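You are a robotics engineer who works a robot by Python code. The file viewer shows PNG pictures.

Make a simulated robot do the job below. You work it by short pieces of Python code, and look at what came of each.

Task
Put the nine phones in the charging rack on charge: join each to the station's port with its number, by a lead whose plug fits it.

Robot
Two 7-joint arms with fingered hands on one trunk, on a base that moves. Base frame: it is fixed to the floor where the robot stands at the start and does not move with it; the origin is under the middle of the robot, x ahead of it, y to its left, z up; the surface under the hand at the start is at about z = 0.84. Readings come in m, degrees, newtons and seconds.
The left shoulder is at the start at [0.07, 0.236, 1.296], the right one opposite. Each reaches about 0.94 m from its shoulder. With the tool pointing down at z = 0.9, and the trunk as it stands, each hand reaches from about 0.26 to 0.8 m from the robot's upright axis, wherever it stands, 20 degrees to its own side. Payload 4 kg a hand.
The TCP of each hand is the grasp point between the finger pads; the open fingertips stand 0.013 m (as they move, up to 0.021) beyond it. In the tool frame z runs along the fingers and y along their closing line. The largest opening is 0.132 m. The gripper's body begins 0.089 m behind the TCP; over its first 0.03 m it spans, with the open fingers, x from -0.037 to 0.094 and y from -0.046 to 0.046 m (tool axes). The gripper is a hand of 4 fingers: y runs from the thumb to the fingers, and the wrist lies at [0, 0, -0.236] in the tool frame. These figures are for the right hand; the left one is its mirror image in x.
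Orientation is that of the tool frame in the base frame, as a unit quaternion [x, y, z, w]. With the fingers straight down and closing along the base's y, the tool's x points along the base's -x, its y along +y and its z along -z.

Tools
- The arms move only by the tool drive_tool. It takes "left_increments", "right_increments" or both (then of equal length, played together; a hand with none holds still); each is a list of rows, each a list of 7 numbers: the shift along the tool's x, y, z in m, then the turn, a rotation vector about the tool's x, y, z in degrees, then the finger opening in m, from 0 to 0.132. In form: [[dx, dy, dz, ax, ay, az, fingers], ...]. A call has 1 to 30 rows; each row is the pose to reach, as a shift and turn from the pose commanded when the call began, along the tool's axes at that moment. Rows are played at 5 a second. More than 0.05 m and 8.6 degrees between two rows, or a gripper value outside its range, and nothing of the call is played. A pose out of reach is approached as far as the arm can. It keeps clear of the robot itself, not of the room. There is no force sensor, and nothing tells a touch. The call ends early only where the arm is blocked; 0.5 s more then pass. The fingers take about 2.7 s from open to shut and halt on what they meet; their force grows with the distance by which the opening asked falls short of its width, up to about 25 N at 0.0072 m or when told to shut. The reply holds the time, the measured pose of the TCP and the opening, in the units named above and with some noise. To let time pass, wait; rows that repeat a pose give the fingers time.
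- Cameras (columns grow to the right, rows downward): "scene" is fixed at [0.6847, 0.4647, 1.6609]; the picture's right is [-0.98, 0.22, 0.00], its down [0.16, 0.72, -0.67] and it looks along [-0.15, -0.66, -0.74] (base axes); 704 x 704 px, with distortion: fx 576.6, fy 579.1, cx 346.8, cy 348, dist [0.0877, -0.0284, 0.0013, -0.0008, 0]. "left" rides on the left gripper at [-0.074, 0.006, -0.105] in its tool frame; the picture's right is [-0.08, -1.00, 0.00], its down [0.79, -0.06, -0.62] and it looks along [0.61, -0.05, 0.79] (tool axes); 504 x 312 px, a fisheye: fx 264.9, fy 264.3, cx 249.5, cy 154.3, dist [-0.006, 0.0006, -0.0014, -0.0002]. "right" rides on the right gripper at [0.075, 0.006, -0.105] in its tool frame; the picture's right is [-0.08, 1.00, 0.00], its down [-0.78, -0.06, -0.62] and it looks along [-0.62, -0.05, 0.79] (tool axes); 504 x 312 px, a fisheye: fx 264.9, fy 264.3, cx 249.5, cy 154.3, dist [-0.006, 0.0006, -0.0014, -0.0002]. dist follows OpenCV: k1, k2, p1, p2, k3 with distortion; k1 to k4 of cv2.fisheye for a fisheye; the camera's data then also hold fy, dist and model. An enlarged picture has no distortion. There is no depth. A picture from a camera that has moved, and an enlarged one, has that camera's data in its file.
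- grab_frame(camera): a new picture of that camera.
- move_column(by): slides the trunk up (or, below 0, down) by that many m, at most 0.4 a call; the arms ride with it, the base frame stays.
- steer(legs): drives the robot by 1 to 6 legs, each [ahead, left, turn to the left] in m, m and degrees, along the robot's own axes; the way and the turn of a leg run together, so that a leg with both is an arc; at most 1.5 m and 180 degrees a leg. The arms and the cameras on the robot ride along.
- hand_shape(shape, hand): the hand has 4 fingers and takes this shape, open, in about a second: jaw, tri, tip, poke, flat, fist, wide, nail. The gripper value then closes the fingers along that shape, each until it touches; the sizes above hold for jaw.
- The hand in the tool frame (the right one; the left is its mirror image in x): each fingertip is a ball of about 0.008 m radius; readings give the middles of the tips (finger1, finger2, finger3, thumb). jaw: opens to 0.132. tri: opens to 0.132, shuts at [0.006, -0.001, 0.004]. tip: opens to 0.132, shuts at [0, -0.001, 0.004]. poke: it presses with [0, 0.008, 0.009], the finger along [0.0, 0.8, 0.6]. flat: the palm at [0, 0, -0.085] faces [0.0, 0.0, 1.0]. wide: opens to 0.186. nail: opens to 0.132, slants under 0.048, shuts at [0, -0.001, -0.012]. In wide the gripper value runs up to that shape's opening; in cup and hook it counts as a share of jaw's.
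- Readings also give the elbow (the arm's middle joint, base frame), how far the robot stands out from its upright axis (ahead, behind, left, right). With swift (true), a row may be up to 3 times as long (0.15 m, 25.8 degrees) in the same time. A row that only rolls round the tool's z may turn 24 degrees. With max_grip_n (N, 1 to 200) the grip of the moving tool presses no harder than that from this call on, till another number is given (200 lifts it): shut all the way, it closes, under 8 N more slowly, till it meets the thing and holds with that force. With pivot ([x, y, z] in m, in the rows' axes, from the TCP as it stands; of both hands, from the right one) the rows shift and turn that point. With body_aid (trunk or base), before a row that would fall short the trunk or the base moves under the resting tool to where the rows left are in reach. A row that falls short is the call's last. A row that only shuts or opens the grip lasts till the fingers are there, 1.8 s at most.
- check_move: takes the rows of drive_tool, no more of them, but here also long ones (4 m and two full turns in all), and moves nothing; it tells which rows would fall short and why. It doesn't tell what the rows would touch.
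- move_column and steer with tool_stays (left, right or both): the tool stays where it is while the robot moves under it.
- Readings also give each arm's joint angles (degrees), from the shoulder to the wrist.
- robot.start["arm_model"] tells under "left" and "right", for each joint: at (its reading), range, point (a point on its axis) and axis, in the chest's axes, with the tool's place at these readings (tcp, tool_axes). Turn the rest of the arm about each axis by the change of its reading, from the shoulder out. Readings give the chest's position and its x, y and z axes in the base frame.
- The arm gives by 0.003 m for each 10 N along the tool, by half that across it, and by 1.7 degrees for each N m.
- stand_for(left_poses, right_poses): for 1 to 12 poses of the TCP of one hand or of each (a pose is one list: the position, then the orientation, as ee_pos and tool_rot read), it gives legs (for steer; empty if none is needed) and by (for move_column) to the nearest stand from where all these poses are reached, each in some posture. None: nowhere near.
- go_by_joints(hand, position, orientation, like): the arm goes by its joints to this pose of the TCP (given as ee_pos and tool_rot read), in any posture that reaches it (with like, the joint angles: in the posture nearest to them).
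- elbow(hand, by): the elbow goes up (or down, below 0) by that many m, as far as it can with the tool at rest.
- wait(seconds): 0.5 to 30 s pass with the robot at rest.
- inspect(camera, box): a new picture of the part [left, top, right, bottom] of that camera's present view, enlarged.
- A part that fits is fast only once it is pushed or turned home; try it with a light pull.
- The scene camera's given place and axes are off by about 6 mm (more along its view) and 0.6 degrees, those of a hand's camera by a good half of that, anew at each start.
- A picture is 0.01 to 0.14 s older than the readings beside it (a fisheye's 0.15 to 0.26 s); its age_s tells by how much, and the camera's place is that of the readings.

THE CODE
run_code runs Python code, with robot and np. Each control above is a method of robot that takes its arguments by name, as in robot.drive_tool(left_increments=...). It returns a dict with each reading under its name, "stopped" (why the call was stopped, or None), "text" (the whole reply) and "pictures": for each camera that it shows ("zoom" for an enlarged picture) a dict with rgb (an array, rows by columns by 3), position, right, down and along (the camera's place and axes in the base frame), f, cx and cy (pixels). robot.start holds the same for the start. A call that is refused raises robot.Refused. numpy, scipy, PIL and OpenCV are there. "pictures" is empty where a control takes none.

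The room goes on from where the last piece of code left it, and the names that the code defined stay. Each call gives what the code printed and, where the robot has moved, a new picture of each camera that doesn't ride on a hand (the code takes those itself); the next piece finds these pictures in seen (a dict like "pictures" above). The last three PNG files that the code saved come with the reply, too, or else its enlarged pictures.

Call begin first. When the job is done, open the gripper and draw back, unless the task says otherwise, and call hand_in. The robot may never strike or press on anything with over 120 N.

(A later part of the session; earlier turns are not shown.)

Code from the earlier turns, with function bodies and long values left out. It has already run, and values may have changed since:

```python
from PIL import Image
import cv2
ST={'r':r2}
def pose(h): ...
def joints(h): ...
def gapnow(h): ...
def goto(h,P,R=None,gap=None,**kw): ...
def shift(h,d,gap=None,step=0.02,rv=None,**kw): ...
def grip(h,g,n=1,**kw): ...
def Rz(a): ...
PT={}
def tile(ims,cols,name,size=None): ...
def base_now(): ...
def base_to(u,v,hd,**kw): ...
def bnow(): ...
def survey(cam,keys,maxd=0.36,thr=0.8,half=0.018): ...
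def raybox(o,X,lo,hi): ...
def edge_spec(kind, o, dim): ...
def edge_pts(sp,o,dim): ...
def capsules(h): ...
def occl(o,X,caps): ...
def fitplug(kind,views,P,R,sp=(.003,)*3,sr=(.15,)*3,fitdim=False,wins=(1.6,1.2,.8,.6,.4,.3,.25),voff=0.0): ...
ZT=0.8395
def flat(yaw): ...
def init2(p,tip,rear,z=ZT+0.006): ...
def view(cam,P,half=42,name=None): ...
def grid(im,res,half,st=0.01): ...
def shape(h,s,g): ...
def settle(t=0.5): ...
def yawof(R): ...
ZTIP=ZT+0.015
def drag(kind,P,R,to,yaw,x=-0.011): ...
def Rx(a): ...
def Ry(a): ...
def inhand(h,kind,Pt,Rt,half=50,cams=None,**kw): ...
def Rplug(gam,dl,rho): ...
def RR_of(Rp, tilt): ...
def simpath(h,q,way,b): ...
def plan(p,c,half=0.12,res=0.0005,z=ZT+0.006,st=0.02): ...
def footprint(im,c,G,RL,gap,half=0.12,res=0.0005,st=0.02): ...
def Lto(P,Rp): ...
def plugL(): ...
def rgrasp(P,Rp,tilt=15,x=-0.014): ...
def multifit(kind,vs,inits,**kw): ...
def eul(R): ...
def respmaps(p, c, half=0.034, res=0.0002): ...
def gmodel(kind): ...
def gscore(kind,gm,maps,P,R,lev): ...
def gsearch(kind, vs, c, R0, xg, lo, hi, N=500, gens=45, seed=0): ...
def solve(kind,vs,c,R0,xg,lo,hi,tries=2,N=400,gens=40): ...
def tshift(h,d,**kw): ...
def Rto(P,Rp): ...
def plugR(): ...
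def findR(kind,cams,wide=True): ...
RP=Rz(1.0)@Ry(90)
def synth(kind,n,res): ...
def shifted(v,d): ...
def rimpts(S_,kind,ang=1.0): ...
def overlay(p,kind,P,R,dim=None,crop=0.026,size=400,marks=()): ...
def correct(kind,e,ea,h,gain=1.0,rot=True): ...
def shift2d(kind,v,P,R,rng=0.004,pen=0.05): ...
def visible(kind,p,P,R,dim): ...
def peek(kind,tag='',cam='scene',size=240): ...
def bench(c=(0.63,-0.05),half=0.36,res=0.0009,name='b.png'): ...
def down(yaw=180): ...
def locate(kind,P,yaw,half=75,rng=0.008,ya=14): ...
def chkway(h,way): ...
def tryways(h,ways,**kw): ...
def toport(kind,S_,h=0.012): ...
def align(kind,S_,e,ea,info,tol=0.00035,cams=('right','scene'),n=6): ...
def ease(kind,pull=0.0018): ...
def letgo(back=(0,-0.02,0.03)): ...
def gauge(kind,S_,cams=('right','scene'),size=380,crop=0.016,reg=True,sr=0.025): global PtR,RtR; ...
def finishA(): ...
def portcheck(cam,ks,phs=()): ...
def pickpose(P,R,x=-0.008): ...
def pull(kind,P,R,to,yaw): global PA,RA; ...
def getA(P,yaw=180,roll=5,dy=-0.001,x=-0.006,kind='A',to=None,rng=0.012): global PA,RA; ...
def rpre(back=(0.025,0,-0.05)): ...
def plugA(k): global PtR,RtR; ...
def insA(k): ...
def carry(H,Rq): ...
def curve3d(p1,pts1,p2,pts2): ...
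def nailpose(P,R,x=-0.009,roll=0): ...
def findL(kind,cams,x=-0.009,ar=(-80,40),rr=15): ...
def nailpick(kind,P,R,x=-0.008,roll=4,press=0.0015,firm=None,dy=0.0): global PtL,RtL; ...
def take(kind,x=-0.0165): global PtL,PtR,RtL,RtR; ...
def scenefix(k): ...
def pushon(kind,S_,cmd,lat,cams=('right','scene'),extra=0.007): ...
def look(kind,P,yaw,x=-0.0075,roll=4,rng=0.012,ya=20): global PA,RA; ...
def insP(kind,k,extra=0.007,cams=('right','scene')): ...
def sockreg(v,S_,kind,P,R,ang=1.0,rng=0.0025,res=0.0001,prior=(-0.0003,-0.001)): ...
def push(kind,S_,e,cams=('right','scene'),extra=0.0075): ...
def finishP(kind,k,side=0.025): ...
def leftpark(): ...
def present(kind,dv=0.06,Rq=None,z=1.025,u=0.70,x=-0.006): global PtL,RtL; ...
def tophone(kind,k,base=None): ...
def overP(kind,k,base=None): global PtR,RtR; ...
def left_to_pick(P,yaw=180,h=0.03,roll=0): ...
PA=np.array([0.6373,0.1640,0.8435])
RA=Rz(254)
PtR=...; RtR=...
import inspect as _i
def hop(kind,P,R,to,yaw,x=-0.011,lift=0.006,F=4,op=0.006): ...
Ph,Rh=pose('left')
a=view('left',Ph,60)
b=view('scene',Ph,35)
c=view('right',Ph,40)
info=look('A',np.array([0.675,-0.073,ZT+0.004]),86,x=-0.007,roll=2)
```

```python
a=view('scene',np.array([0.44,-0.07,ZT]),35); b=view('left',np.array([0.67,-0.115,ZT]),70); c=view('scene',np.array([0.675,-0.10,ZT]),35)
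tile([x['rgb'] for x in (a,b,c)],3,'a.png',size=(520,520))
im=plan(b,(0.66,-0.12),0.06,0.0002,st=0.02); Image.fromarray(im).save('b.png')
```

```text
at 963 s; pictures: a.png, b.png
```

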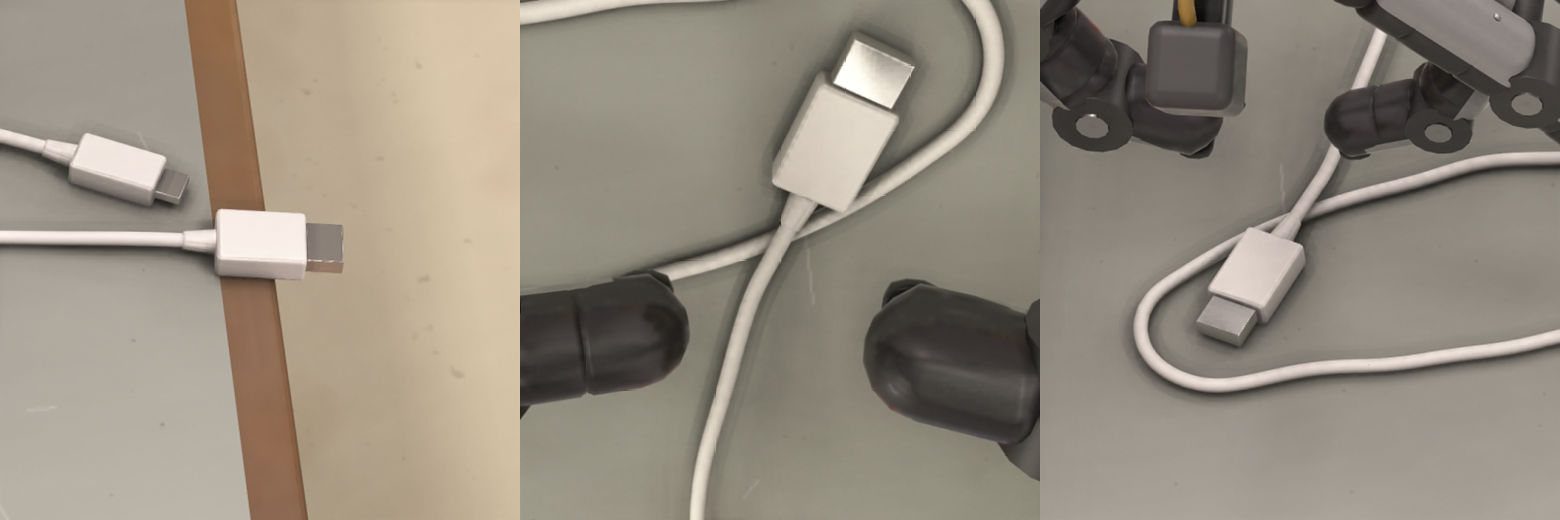

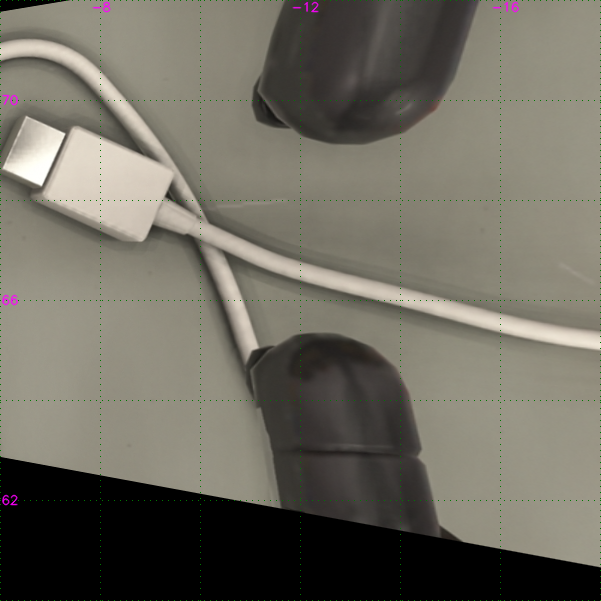

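```python
shape('left','tip',0.010)
Pc=np.array([0.6645,-0.126,ZT]); RLc=down(72); G=Pc+RLc@[0,0.0013,0]; G[2]=ZTIP-0.0005
goto('left',G+[0,0,0.015],RLc); settle(); shift('left',G-pose('left')[0],step=0.006)
a=view('left',Pc,70)
grip('left',0.0,2,max_grip_n=8); print(gapnow('left'))
shift('left',[0,0,0.02],step=0.005); print(gapnow('left'))
b=view('left',pose('left')[0]+[0.005,0.02,-0.01],90); c=view('scene',np.array([0.675,-0.10,ZT+0.01]),35)
tile([x['rgb'] for x in (a,b,c)],3,'a.png',size=(520,520))
```

```text
0.0
0.0
at 972 s; pictures: scene, a.png
```

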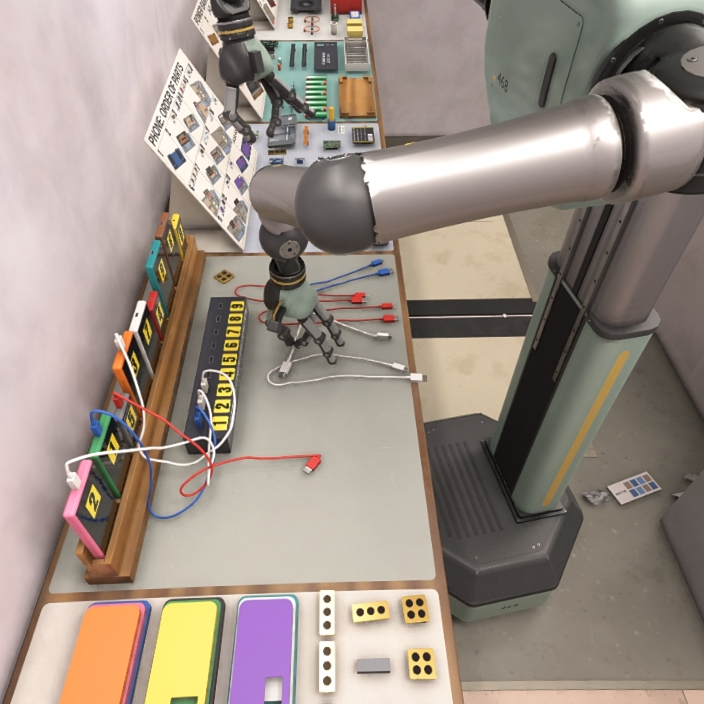

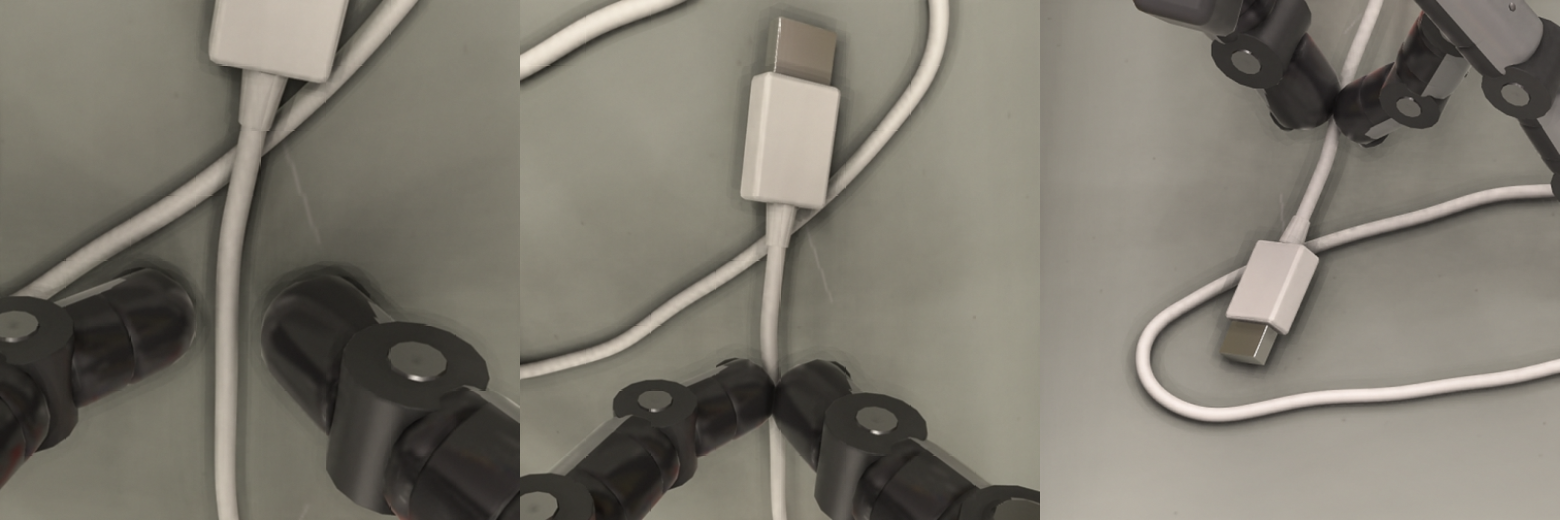

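```python
shift('left',[0,0,0.022],step=0.005)
a=view('scene',np.array([0.675,-0.09,ZT+0.02]),40)
shift('left',[-0.005,0.10,0],step=0.01)
b=view('scene',np.array([0.675,-0.01,ZT+0.02]),45); c=view('left',pose('left')[0]+[0.005,0.02,-0.01],110)
tile([x['rgb'] for x in (a,b,c)],3,'a.png',size=(520,520))
```

```text
at 977 s; pictures: scene, a.png
```

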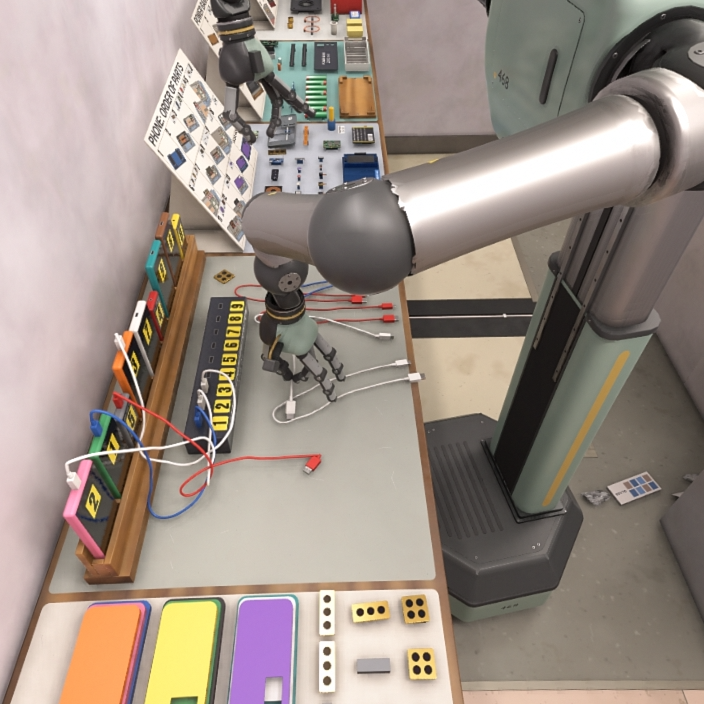

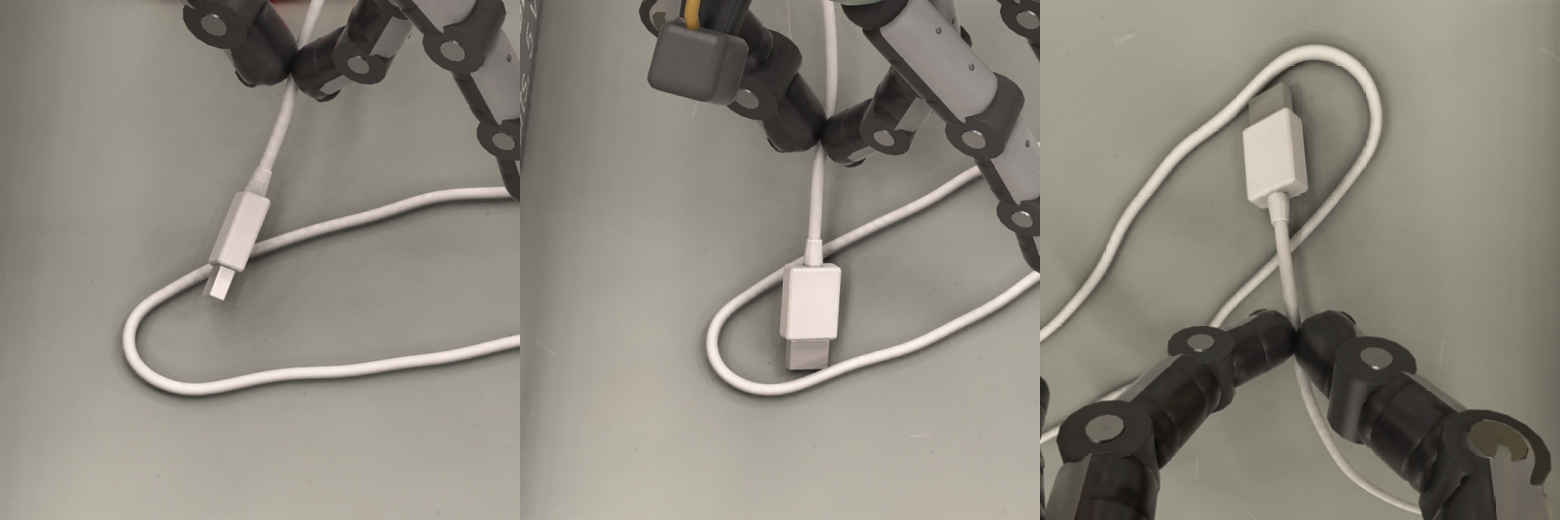

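```python
shift('left',[0,-0.004,0.028],step=0.005)
a=view('scene',np.array([0.665,0.0,ZT+0.03]),45)
shift('left',[0.012,-0.075,0],step=0.01)
b=view('scene',np.array([0.675,-0.08,ZT+0.03]),45)
Ph=pose('left')[0]; print(Ph)
c=view('left',pose('left')[0]+[0.005,0.02,-0.02],110)
tile([x['rgb'] for x in (a,b,c)],3,'a.png',size=(520,520))
```

```text
[ 0.6695 -0.1058  0.9231]
at 981 s; pictures: scene, a.png
```

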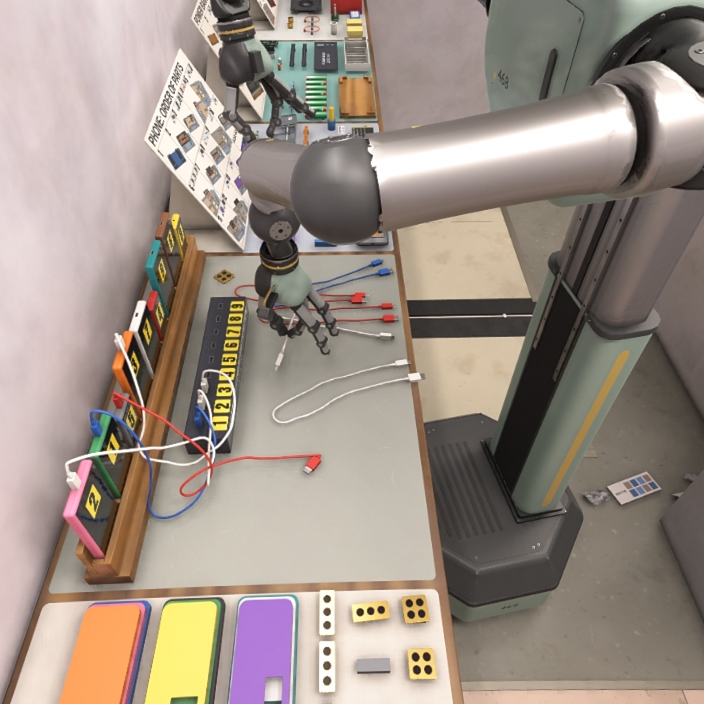

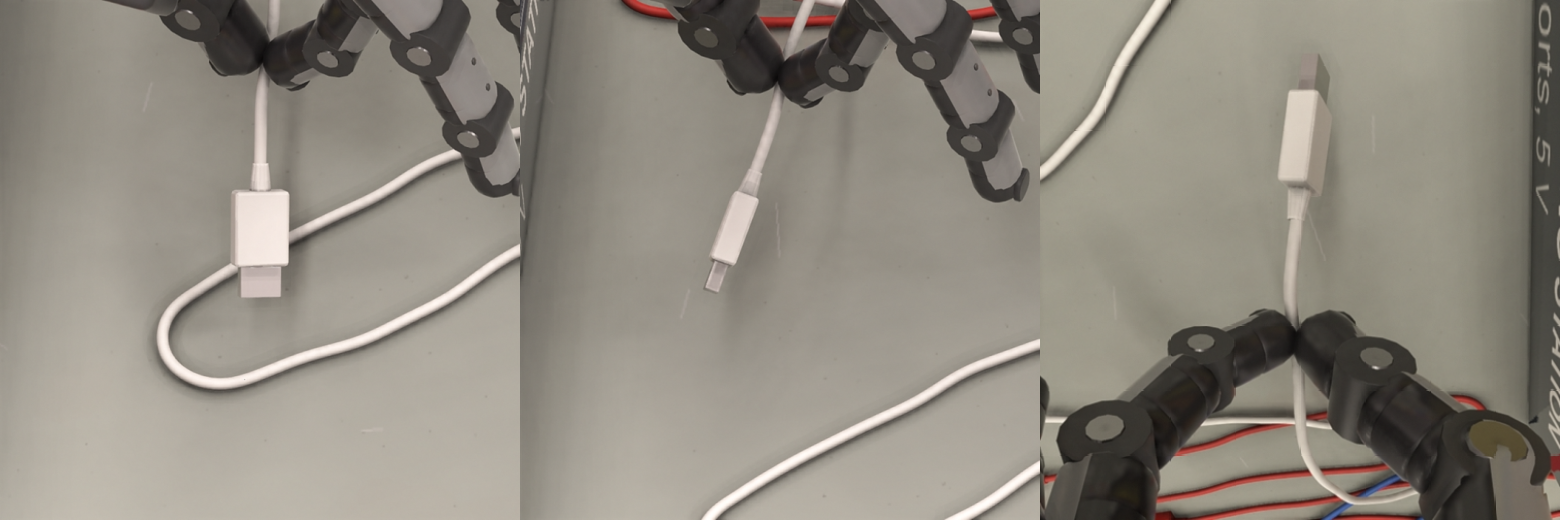

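```python
shift('left',[0.0,0.012,-0.03],step=0.008)
a=view('scene',np.array([0.68,-0.07,ZT+0.02]),45)
shift('left',[0.0,-0.012,-0.036],step=0.006)
b=view('scene',np.array([0.68,-0.07,ZT+0.01]),45)
c=view('left',pose('left')[0]+[0.005,0.03,-0.01],110); print(pose('left')[0])
tile([x['rgb'] for x in (a,b,c)],3,'a.png',size=(520,520))
```

```text
[ 0.6692 -0.1056  0.8581]
at 985 s; pictures: scene, a.png
```

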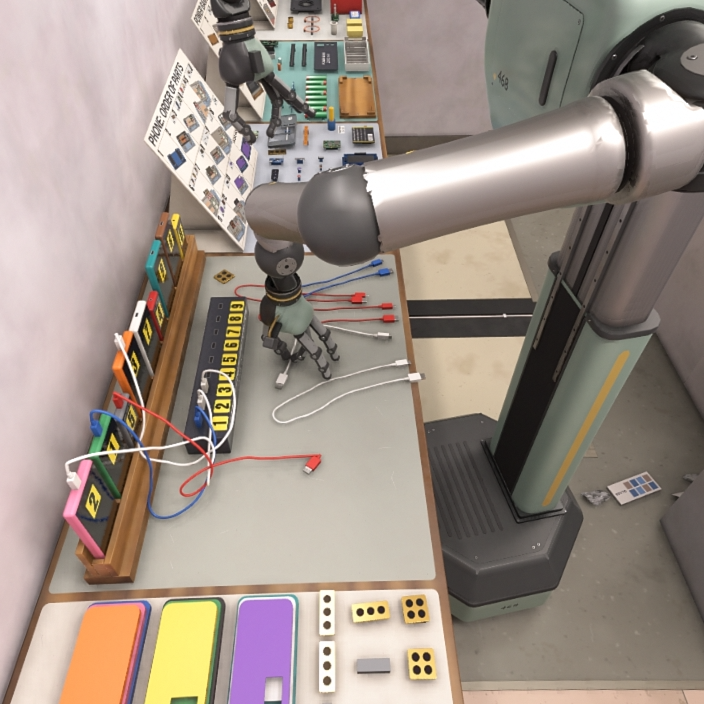

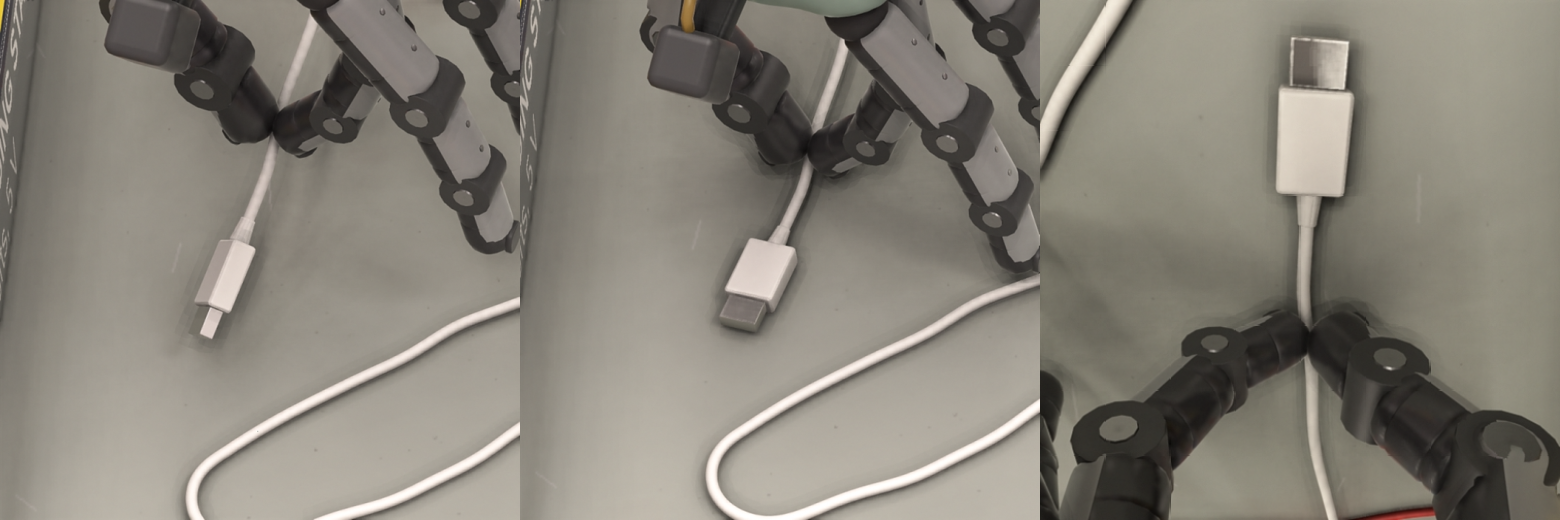

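```python
shift('left',[0.0,-0.015,-0.002],step=0.005); grip('left',0.016,2); shift('left',[0,0,0.035],step=0.012)
info=look('A',np.array([0.685,-0.068,ZT+0.004]),70,x=-0.007,roll=2,rng=0.015); print(info and info['inl'])
```

```text
loc [ 0.6915 -0.0599  0.8434] 60.6 20.9 158 0.85
[  83.4    4.3 -117.2   81.   -62.6   -0.9  -43.9]
0.85
at 994 s; pictures: scene, a.png
```

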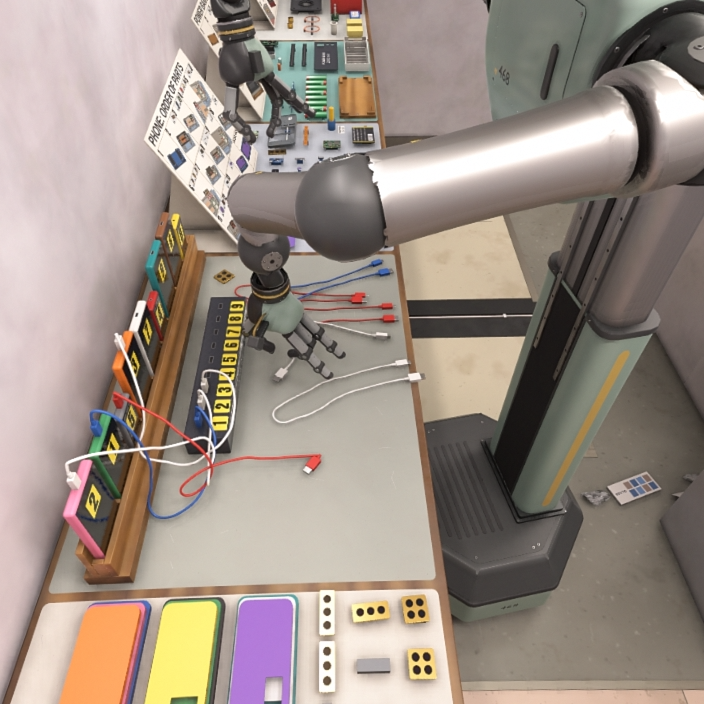

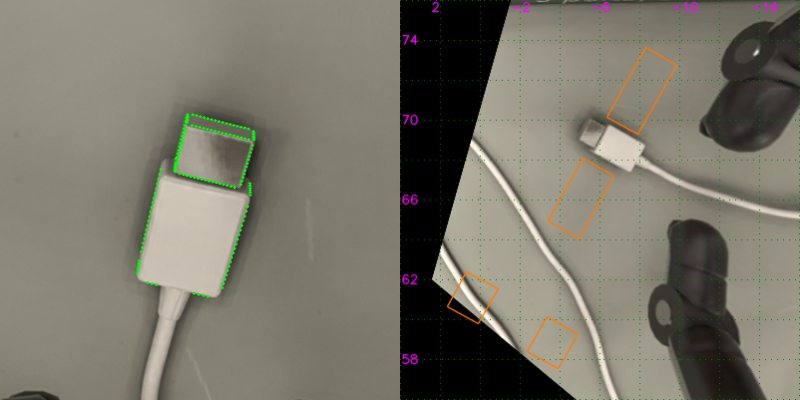

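```python
def carry(H,Rq):
    P,Rp=plugL(); y0=yawof(Rp)
    if 15<y0<=125:
        w=[Lto(P+[-0.005,0,0.06],Rp),Lto([(P[0]+H[0])/2-0.01,(P[1]+H[1])/2,H[2]-0.03],Rplug((y0+60)/2,18,30)),Lto(H,Rq)]
    else:
        w=[Lto(P+[0.025,0,0.06],Rp)]
        if not 125<y0<200: w.append(Lto(P+[0.06,0,0.11],Rz(170)))
        w+=[Lto([0.6*0.5+H[0]*0.45,(P[1]+H[1])/2,H[2]-0.02],Rplug(115,12,25)),Lto(H+[-0.01,0,0],Rplug(80,25,50)),Lto(H,Rq)]
    return tryways('left',[w],step=0.025,astep=5)
ims,info=nailpick('A',PA,RA,x=-0.0065,roll=4,dy=-0.001,firm=6)
if gapnow('left')>0.007 and info['inl']>0.7:
    ims2=present('A',dv=0.07,z=1.025,u=0.70,x=-0.0065); print(ST['pres']); ims+=ims2
tile(ims,4,'a.png')
```

```text
pick gap 0.0095 0.0089 0.0085 dz [-0.0011  0.0021  0.    ] seen [-1.5 -0.4  0. ]
in left [-5.7 -3.3 -0.1] [-1.  -0.3  0.1] score 14.6 104 0.97 gap 0.0083
in left [-3.6 -2.9  1.8] [ 1.1 -2.8 -0.5] score 37.9 241 0.89 gap 0.0082
[  59.3   47.8 -107.1  111.3   14.3   -1.4  -81.9] [ 104.9   46.4 -123.5  135.1  -29.7  -33.3 -129. ]
True
at 1011 s; pictures: scene, a.png
```

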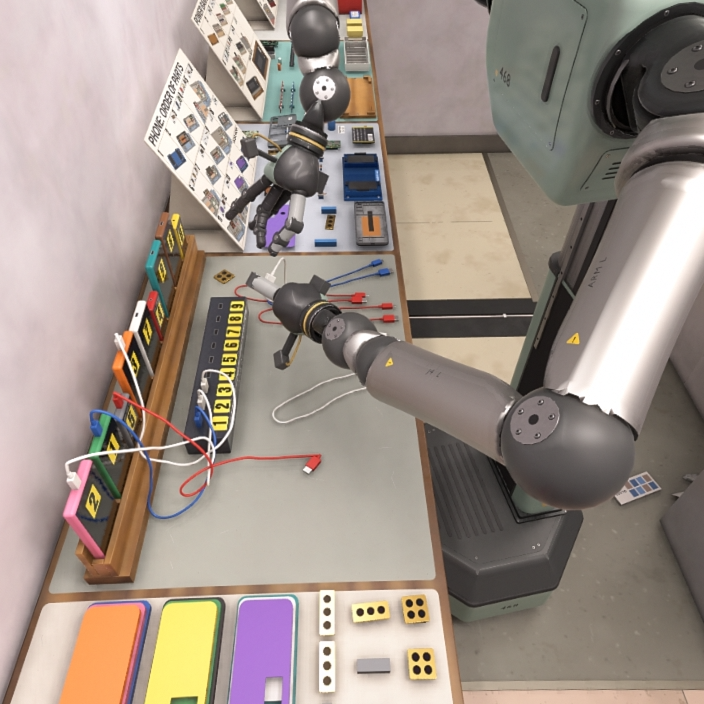

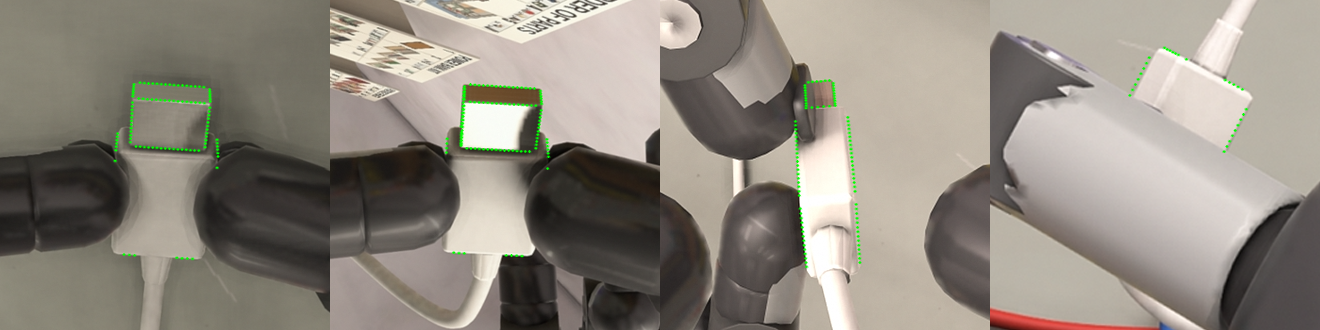

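```python
ok=plugA(6); print(ok)
tile([cv2.resize(i,(300,300)) for i in ST['log']],4,'a.png')
```

```text
take err [-0.1 -1.5 -1.3]
right gap 0.0048 0.0041
in right [ 1.4 -2.1 19. ] [ 4.2 -6.7 -1.4] score 25.6 279 0.67 [[-0.7, -1.2, -0.3], [1.8, 0.3, -1.0], [-0.0, 0.1, -0.1]]
in right [ 0.6 -0.2 19.2] [ 1.6 -5.9 -0.9] score 23.3 168 0.83 [[-0.3, -0.1, -0.3], [-0.5, -0.2, -0.0]]
tip [ 0.88 -1.52  6.92] ang [-0.8 -0.6  1.1] inl 0.78 miss 0.03 right:NONE(0.60/0.63)
tip [ 0.69 -1.5   6.84] ang [-0.5  0.4  2.3] inl 0.81 miss 0.27 right:NONE(0.60/0.63)
no reliable measure
False
at 1030 s; pictures: scene, a.png
```

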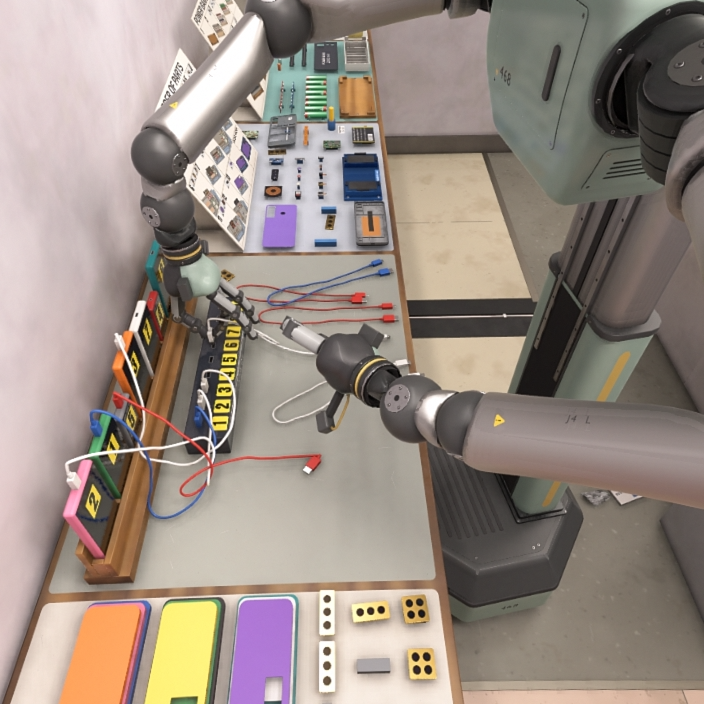

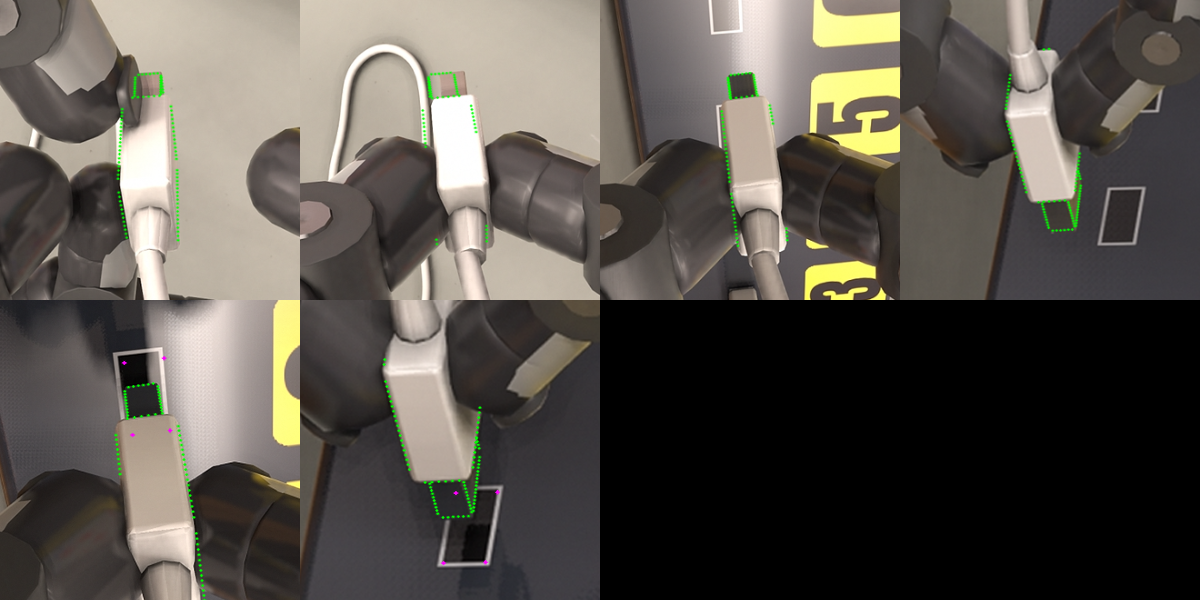

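```python
tile([v['rgb'] for v in ST['vs']],2,'a.png',size=(700,700))
```

```text
at 1030 s; pictures: a.png
```

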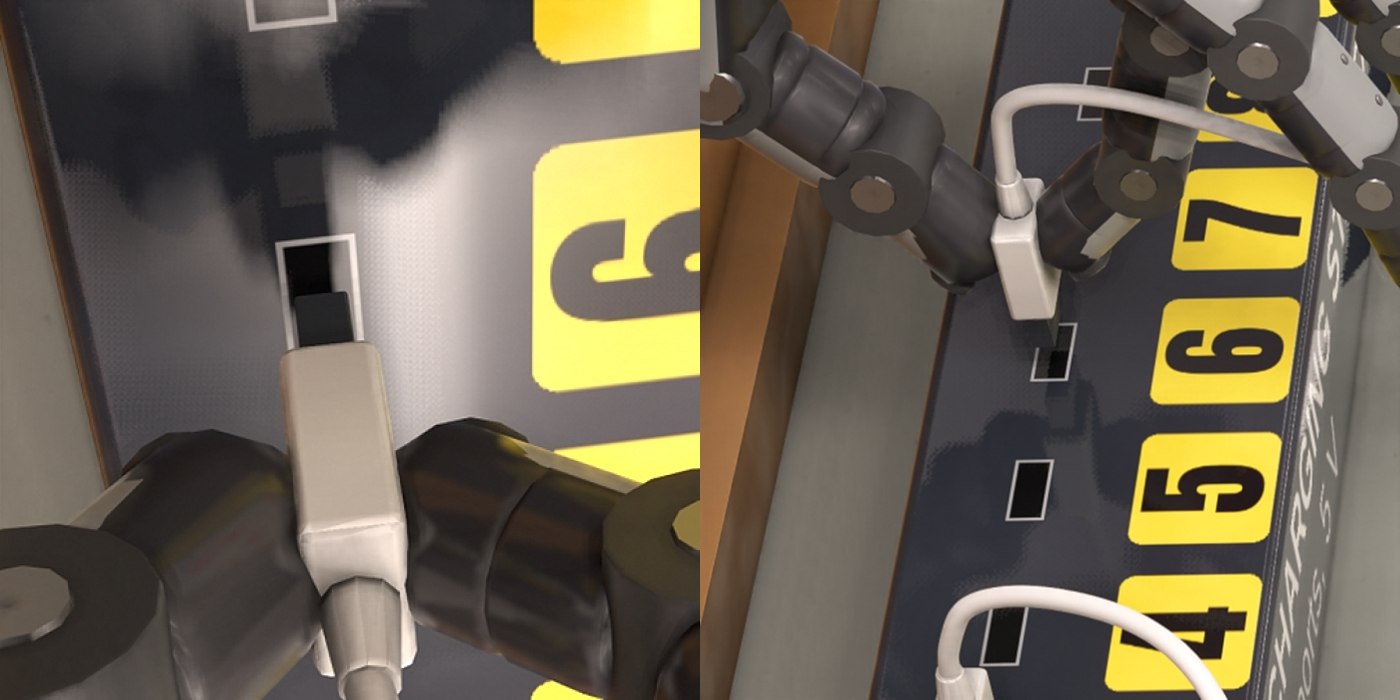

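```python
src=_i.getsource(sockreg).replace("def sockreg(v,S_,kind,P,R,ang=1.0,rng=0.0025,res=0.0001,prior=(-0.0003,-0.001)):","def sockreg0(v,S_,kind,P,R,ang=1.0,rng=0.0025,res=0.0001,prior=(-0.0003,-0.001),hat=False):")
src=src.replace("    cc=lambda A,B:","    if hat:\n        K=np.ones((13,13),np.uint8); g=cv2.GaussianBlur(g,(0,0),0.8); o_=cv2.morphologyEx(g,cv2.MORPH_OPEN,K); g=255*(g-o_)/np.maximum(250-o_,50); T_=cv2.morphologyEx(T_.astype(np.float32),cv2.MORPH_TOPHAT,K)\n    cc=lambda A,B:")
exec(src)
def sockreg(v,S_,kind,P,R,**kw):
    a=sockreg0(v,S_,kind,P,R,**kw)
    if a[1]<0.8:
        b=sockreg0(v,S_,kind,P,R,hat=True,**kw)
        if b[1]>a[1]: a=b
    if kind=='R' and a[2]<0.42: return a[0],0.0,a[2]
    return a
P,R=ST['plug']
for hat in (False,True): print(sockreg0(ST['vs'][0],PT[6],'A',plugR()[0],R,rng=0.004,hat=hat))
e,ea,info=gauge('A',PT[6],size=400); tile(ST['ims'],2,'a.png')
```

```text
(array([ 0.0008, -0.0013,  0.    ]), 0.603365421295166, 0.6137910485267639)
(array([ 0.0008, -0.0013,  0.    ]), 0.8149288892745972, 0.6136431097984314)
tip [ 0.17 -0.75  7.69] ang [-0.3  0.7  1.4] inl 0.76 miss 0.11 r:0.81/0.63/[ 0.8 -1.3]
at 1031 s; pictures: scene, a.png
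```

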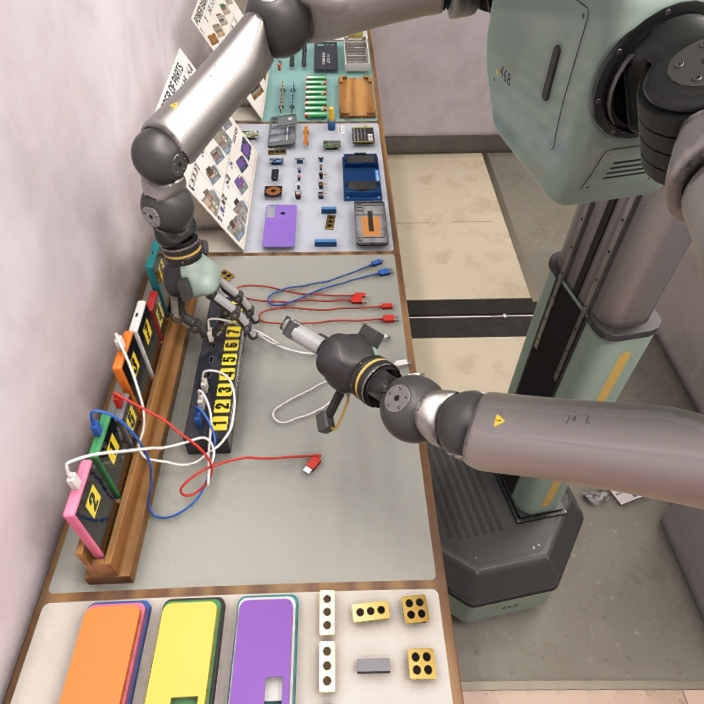

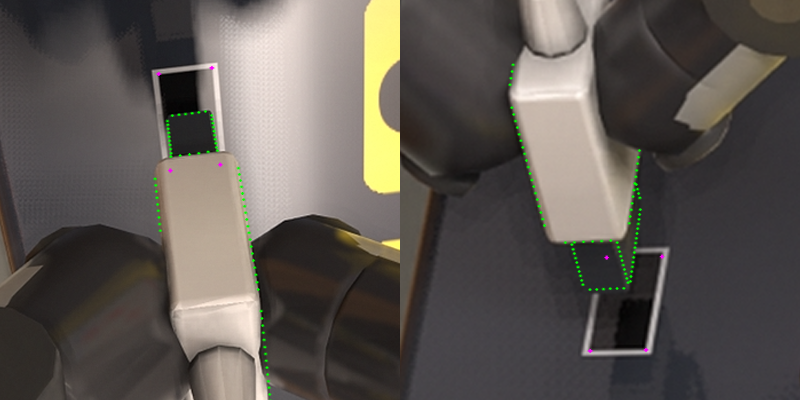

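```python
ST['log']=[]; ok=insA(6); print(ok)
tile([cv2.resize(i,(300,300)) for i in ST['log']],4,'a.png')
```

```text
tip [ 0.14 -0.66  7.65] ang [0.1 0.7 1.3] inl 0.79 miss 0.12 r:0.81/0.64/[ 0.8 -1.2]
tip [-0.19  0.67  3.71] ang [ 0.1 -0.2  0.6] inl 0.83 miss 0.08 r:0.78/0.57/[-0.8 -0.7]
tip [-0.01 -0.04  2.67] ang [0.9 0.3 0.6] inl 0.86 miss 0.01 r:0.81/0.47/[-0.7  0.3]
tip [-0.15  0.91 -0.57] ang [ 1.6 -1.8  0.1] inl 0.83 miss 0.09 r:0.83/0.43/[-0.5  0.3]
tip [-0.14  0.57 -2.15] ang [ 2.2 -1.5  0. ] inl 0.79 miss 0.18 r:0.76/0.41/[-0.2 -1. ]
tip [-0.11  0.66 -3.5 ] ang [ 2.7 -0.9 -0.4] inl 0.86 miss 0.01 r:0.76/0.34/[ 0.4 -1.5]
tip [-0.07  0.63 -4.37] ang [ 2.8  0.9 -0.8] inl 0.83 miss 0.02 r:0.81/0.28/[ 0.  -1.4]
tip [-0.23  0.11 -8.44] ang [ 1.4  0.1 -1.9] inl 0.82 miss 0.41 right:NONE(0.65/0.06)
tip [ 0.01  0.01 -9.57] ang [ 1.6  0.9 -1.3] inl 0.91 miss 0.08 right:NONE(0.91/0.07)
cmd -16.3 lat [ 3.1 -2.4  0. ]
True
at 1041 s; pictures: scene, a.png
```

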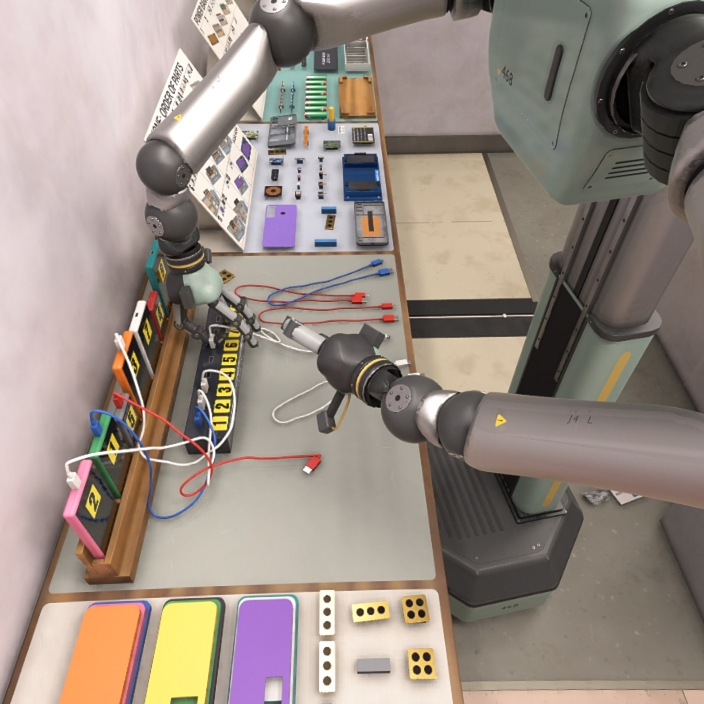

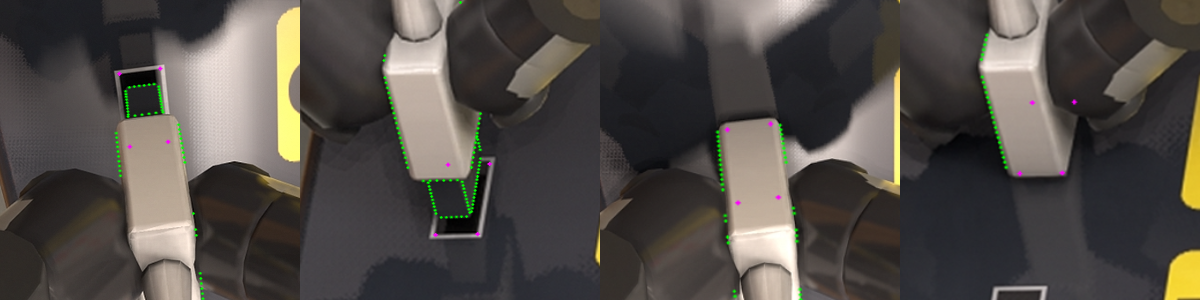

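```python
ims=finishA(); leftpark(); v=bench(c=(0.62,-0.1),half=0.3,res=0.0006,name='b.png')
```

```text
pushed side -0.02 up -0.36 mm (as height -0.52) 0.96 [ 0.809  -0.107   0.9037] 0.0049
eased side 0.13 up -0.60 mm (as height -0.87) 0.91 [ 0.806  -0.1061  0.905 ] 0.0047
pulled side 0.30 up -0.72 mm (as height -1.03) 0.91 [ 0.8055 -0.1061  0.9054] 0.0045
at 1052 s; pictures: scene, b.png
```

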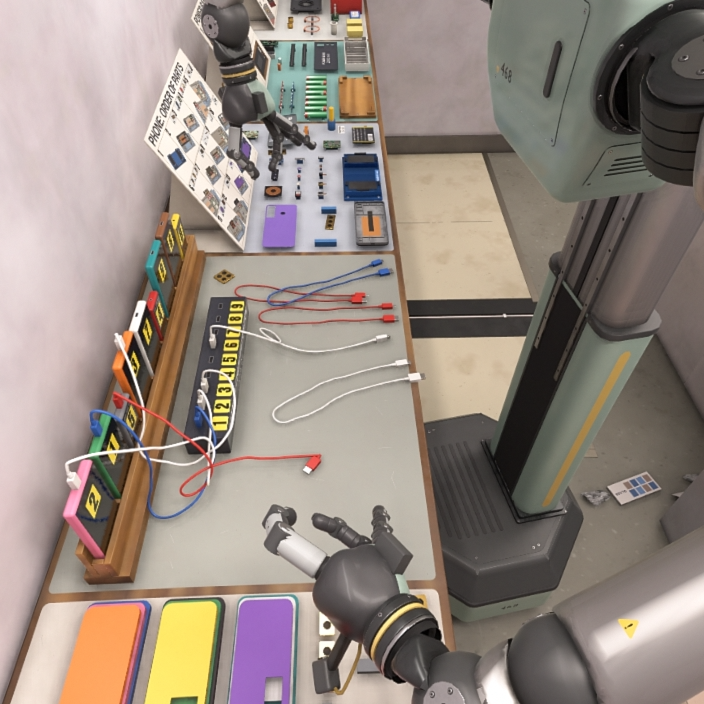

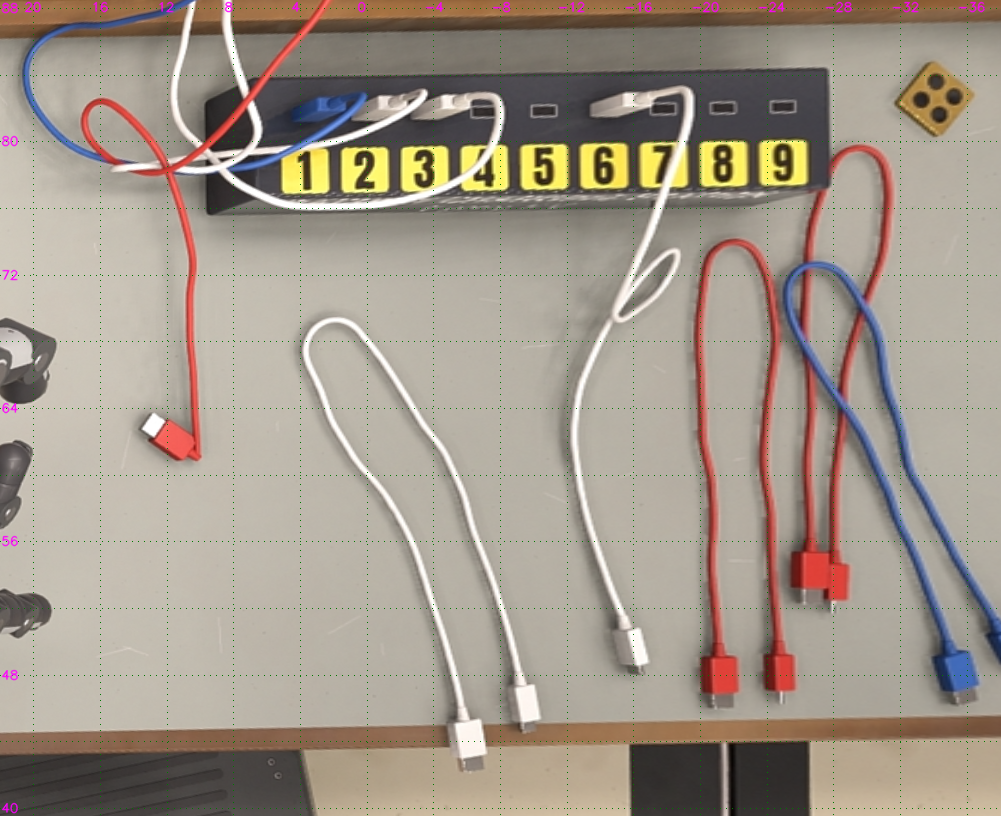

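```python
shape('left','tip',0.012)
ok=left_to_pick(np.array([0.468,-0.058,ZT+0.004]),183,h=0.05,roll=0); print(ok,joints('left'))
settle(); b=view('left',np.array([0.465,-0.06,ZT]),110)
im=plan(b,(0.46,-0.06),0.06,0.0002,z=ZT+0.003,st=0.02); Image.fromarray(im).save('b.png')
```

```text
True [  76.4   15.7 -118.3  120.2  -68.5  -27.1   93.8]
at 1064 s; pictures: scene, b.png
```

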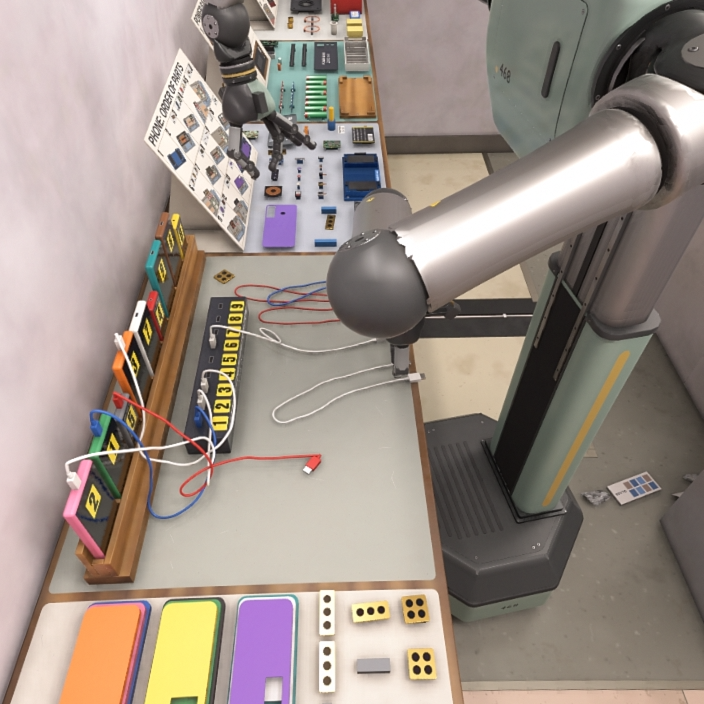

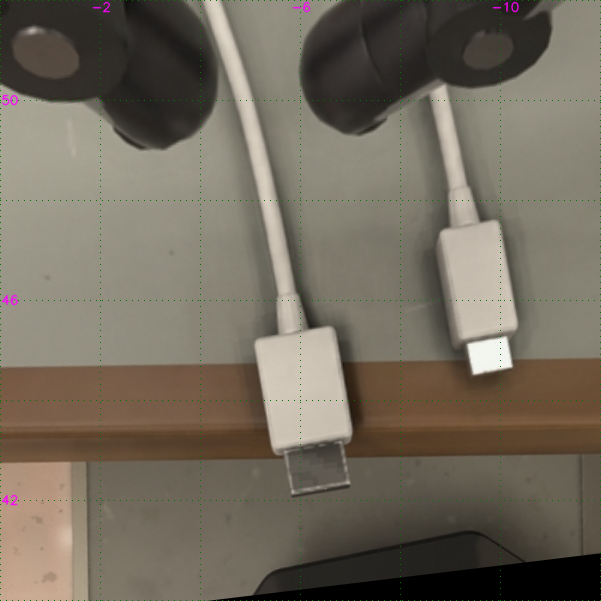

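```python
print(np.array(ST['r']['left_fingertips']).round(3))
def cordpinch(Pc,yaw,F=8,roll=0,dz=-0.0005):
    shape('left','tip',0.010); RLc=down(yaw)@Rx(-roll); G=np.array([Pc[0],Pc[1],ZT])+down(yaw)@[0,0.0013,0]; G[2]=ZTIP+dz
    goto('left',G+[0,0,0.015],RLc); settle(); shift('left',G-pose('left')[0],step=0.006)
    grip('left',0.0,2,max_grip_n=F); return gapnow('left')
print(cordpinch((0.467,-0.0563),190,roll=5))
shift('left',[0.004,0,0.003],step=0.003); shift('left',[0.05,0.035,0],step=0.008,rv=[0,0,-8]); shift('left',[0,0,-0.002]); 
a=view('left',pose('left')[0]+[-0.02,0,-0.01],110)
grip('left',0.016,2); shift('left',[0,0,0.05],step=0.015); settle()
b=view('left',np.array([0.48,-0.06,ZT]),150)
im=plan(b,(0.48,-0.06),0.1,0.0004,z=ZT+0.003,st=0.02); tile([a['rgb'],im],2,'a.png',size=(500,500))
```

```text
[[-0.023  0.101 -0.012]
 [-0.     0.014  0.005]
 [ 0.023  0.104 -0.012]
 [-0.    -0.015  0.002]]
0.0002
at 1075 s; pictures: scene, a.png
```

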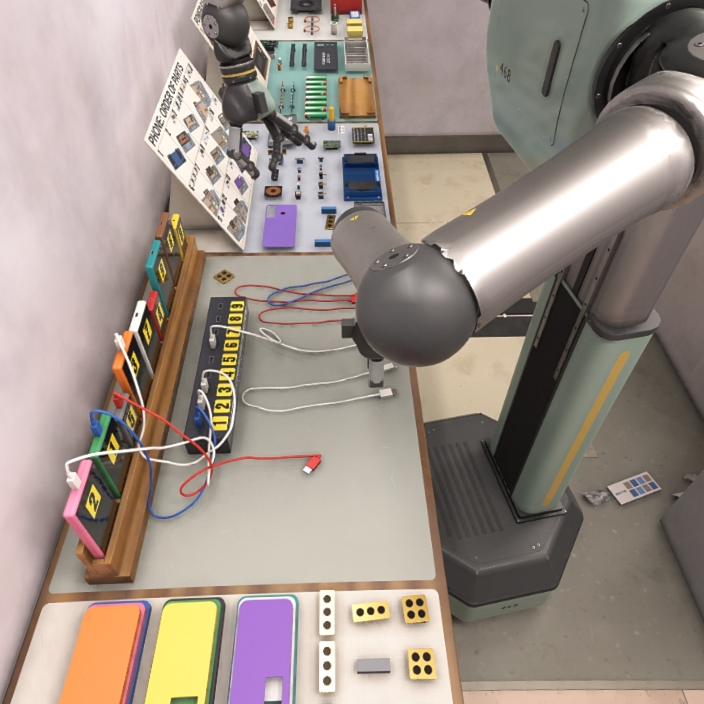

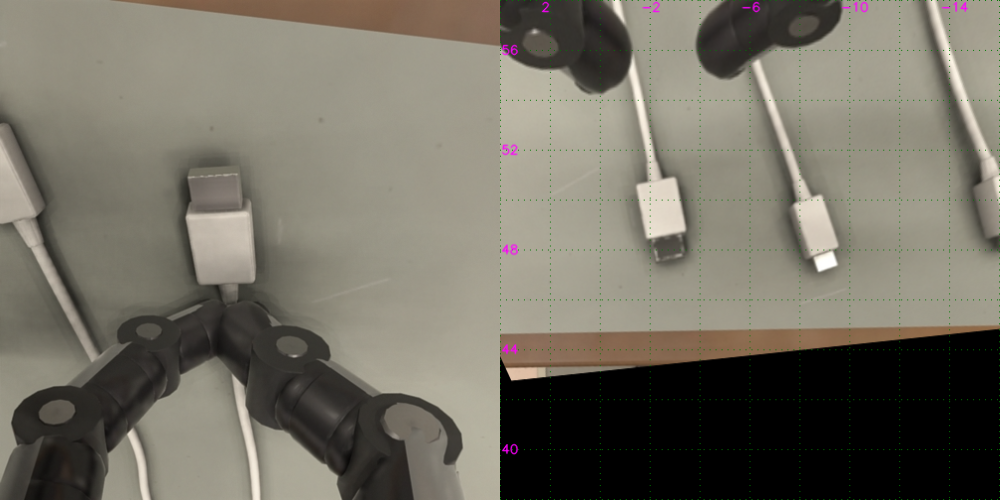

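```python
def plugA(k,base=None):
    global PtR,RtR
    ST['took']=False; ST['floor']=None; ims=take('A'); ST['log']=ims
    if not ST['took']: return False
    if base: base_to(*base)
    if not toport('A',PT[k]): return False
    PtR,RtR,im,info=findR('A',['right','scene'],wide=False); ST['log']=ims=ims[:2]+im
    goto('right',*Rto(PT[k]+[0,0,0.0088+0.008],RP),step=0.012)
    return insA(k)
shift('left',[0,0,0.04],step=0.03)
print(pose('right')[0])
shift('right',[-0.02,0.03,0.05],step=0.03)
base_to(0.2,-0.235,12); print(base_now(),pose('right')[0])
info=look('A',[0.468,-0.213,ZT+0.004],180,x=-0.0065,roll=5); print(info and info['inl'])
```

```text
[ 0.7198 -0.3792  1.0769]
(np.float64(0.19905437218287853), np.float64(-0.2370866864985887), np.float64(11.6)) [ 0.6938 -0.4046  1.1296]
loc [ 0.4701 -0.2139  0.8435] 182.0 24.3 157 0.81
[  74.9    2.1 -116.9  112.3  -64.8  -25.2   95.9]
0.81
at 1086 s; pictures: scene, a.png
```

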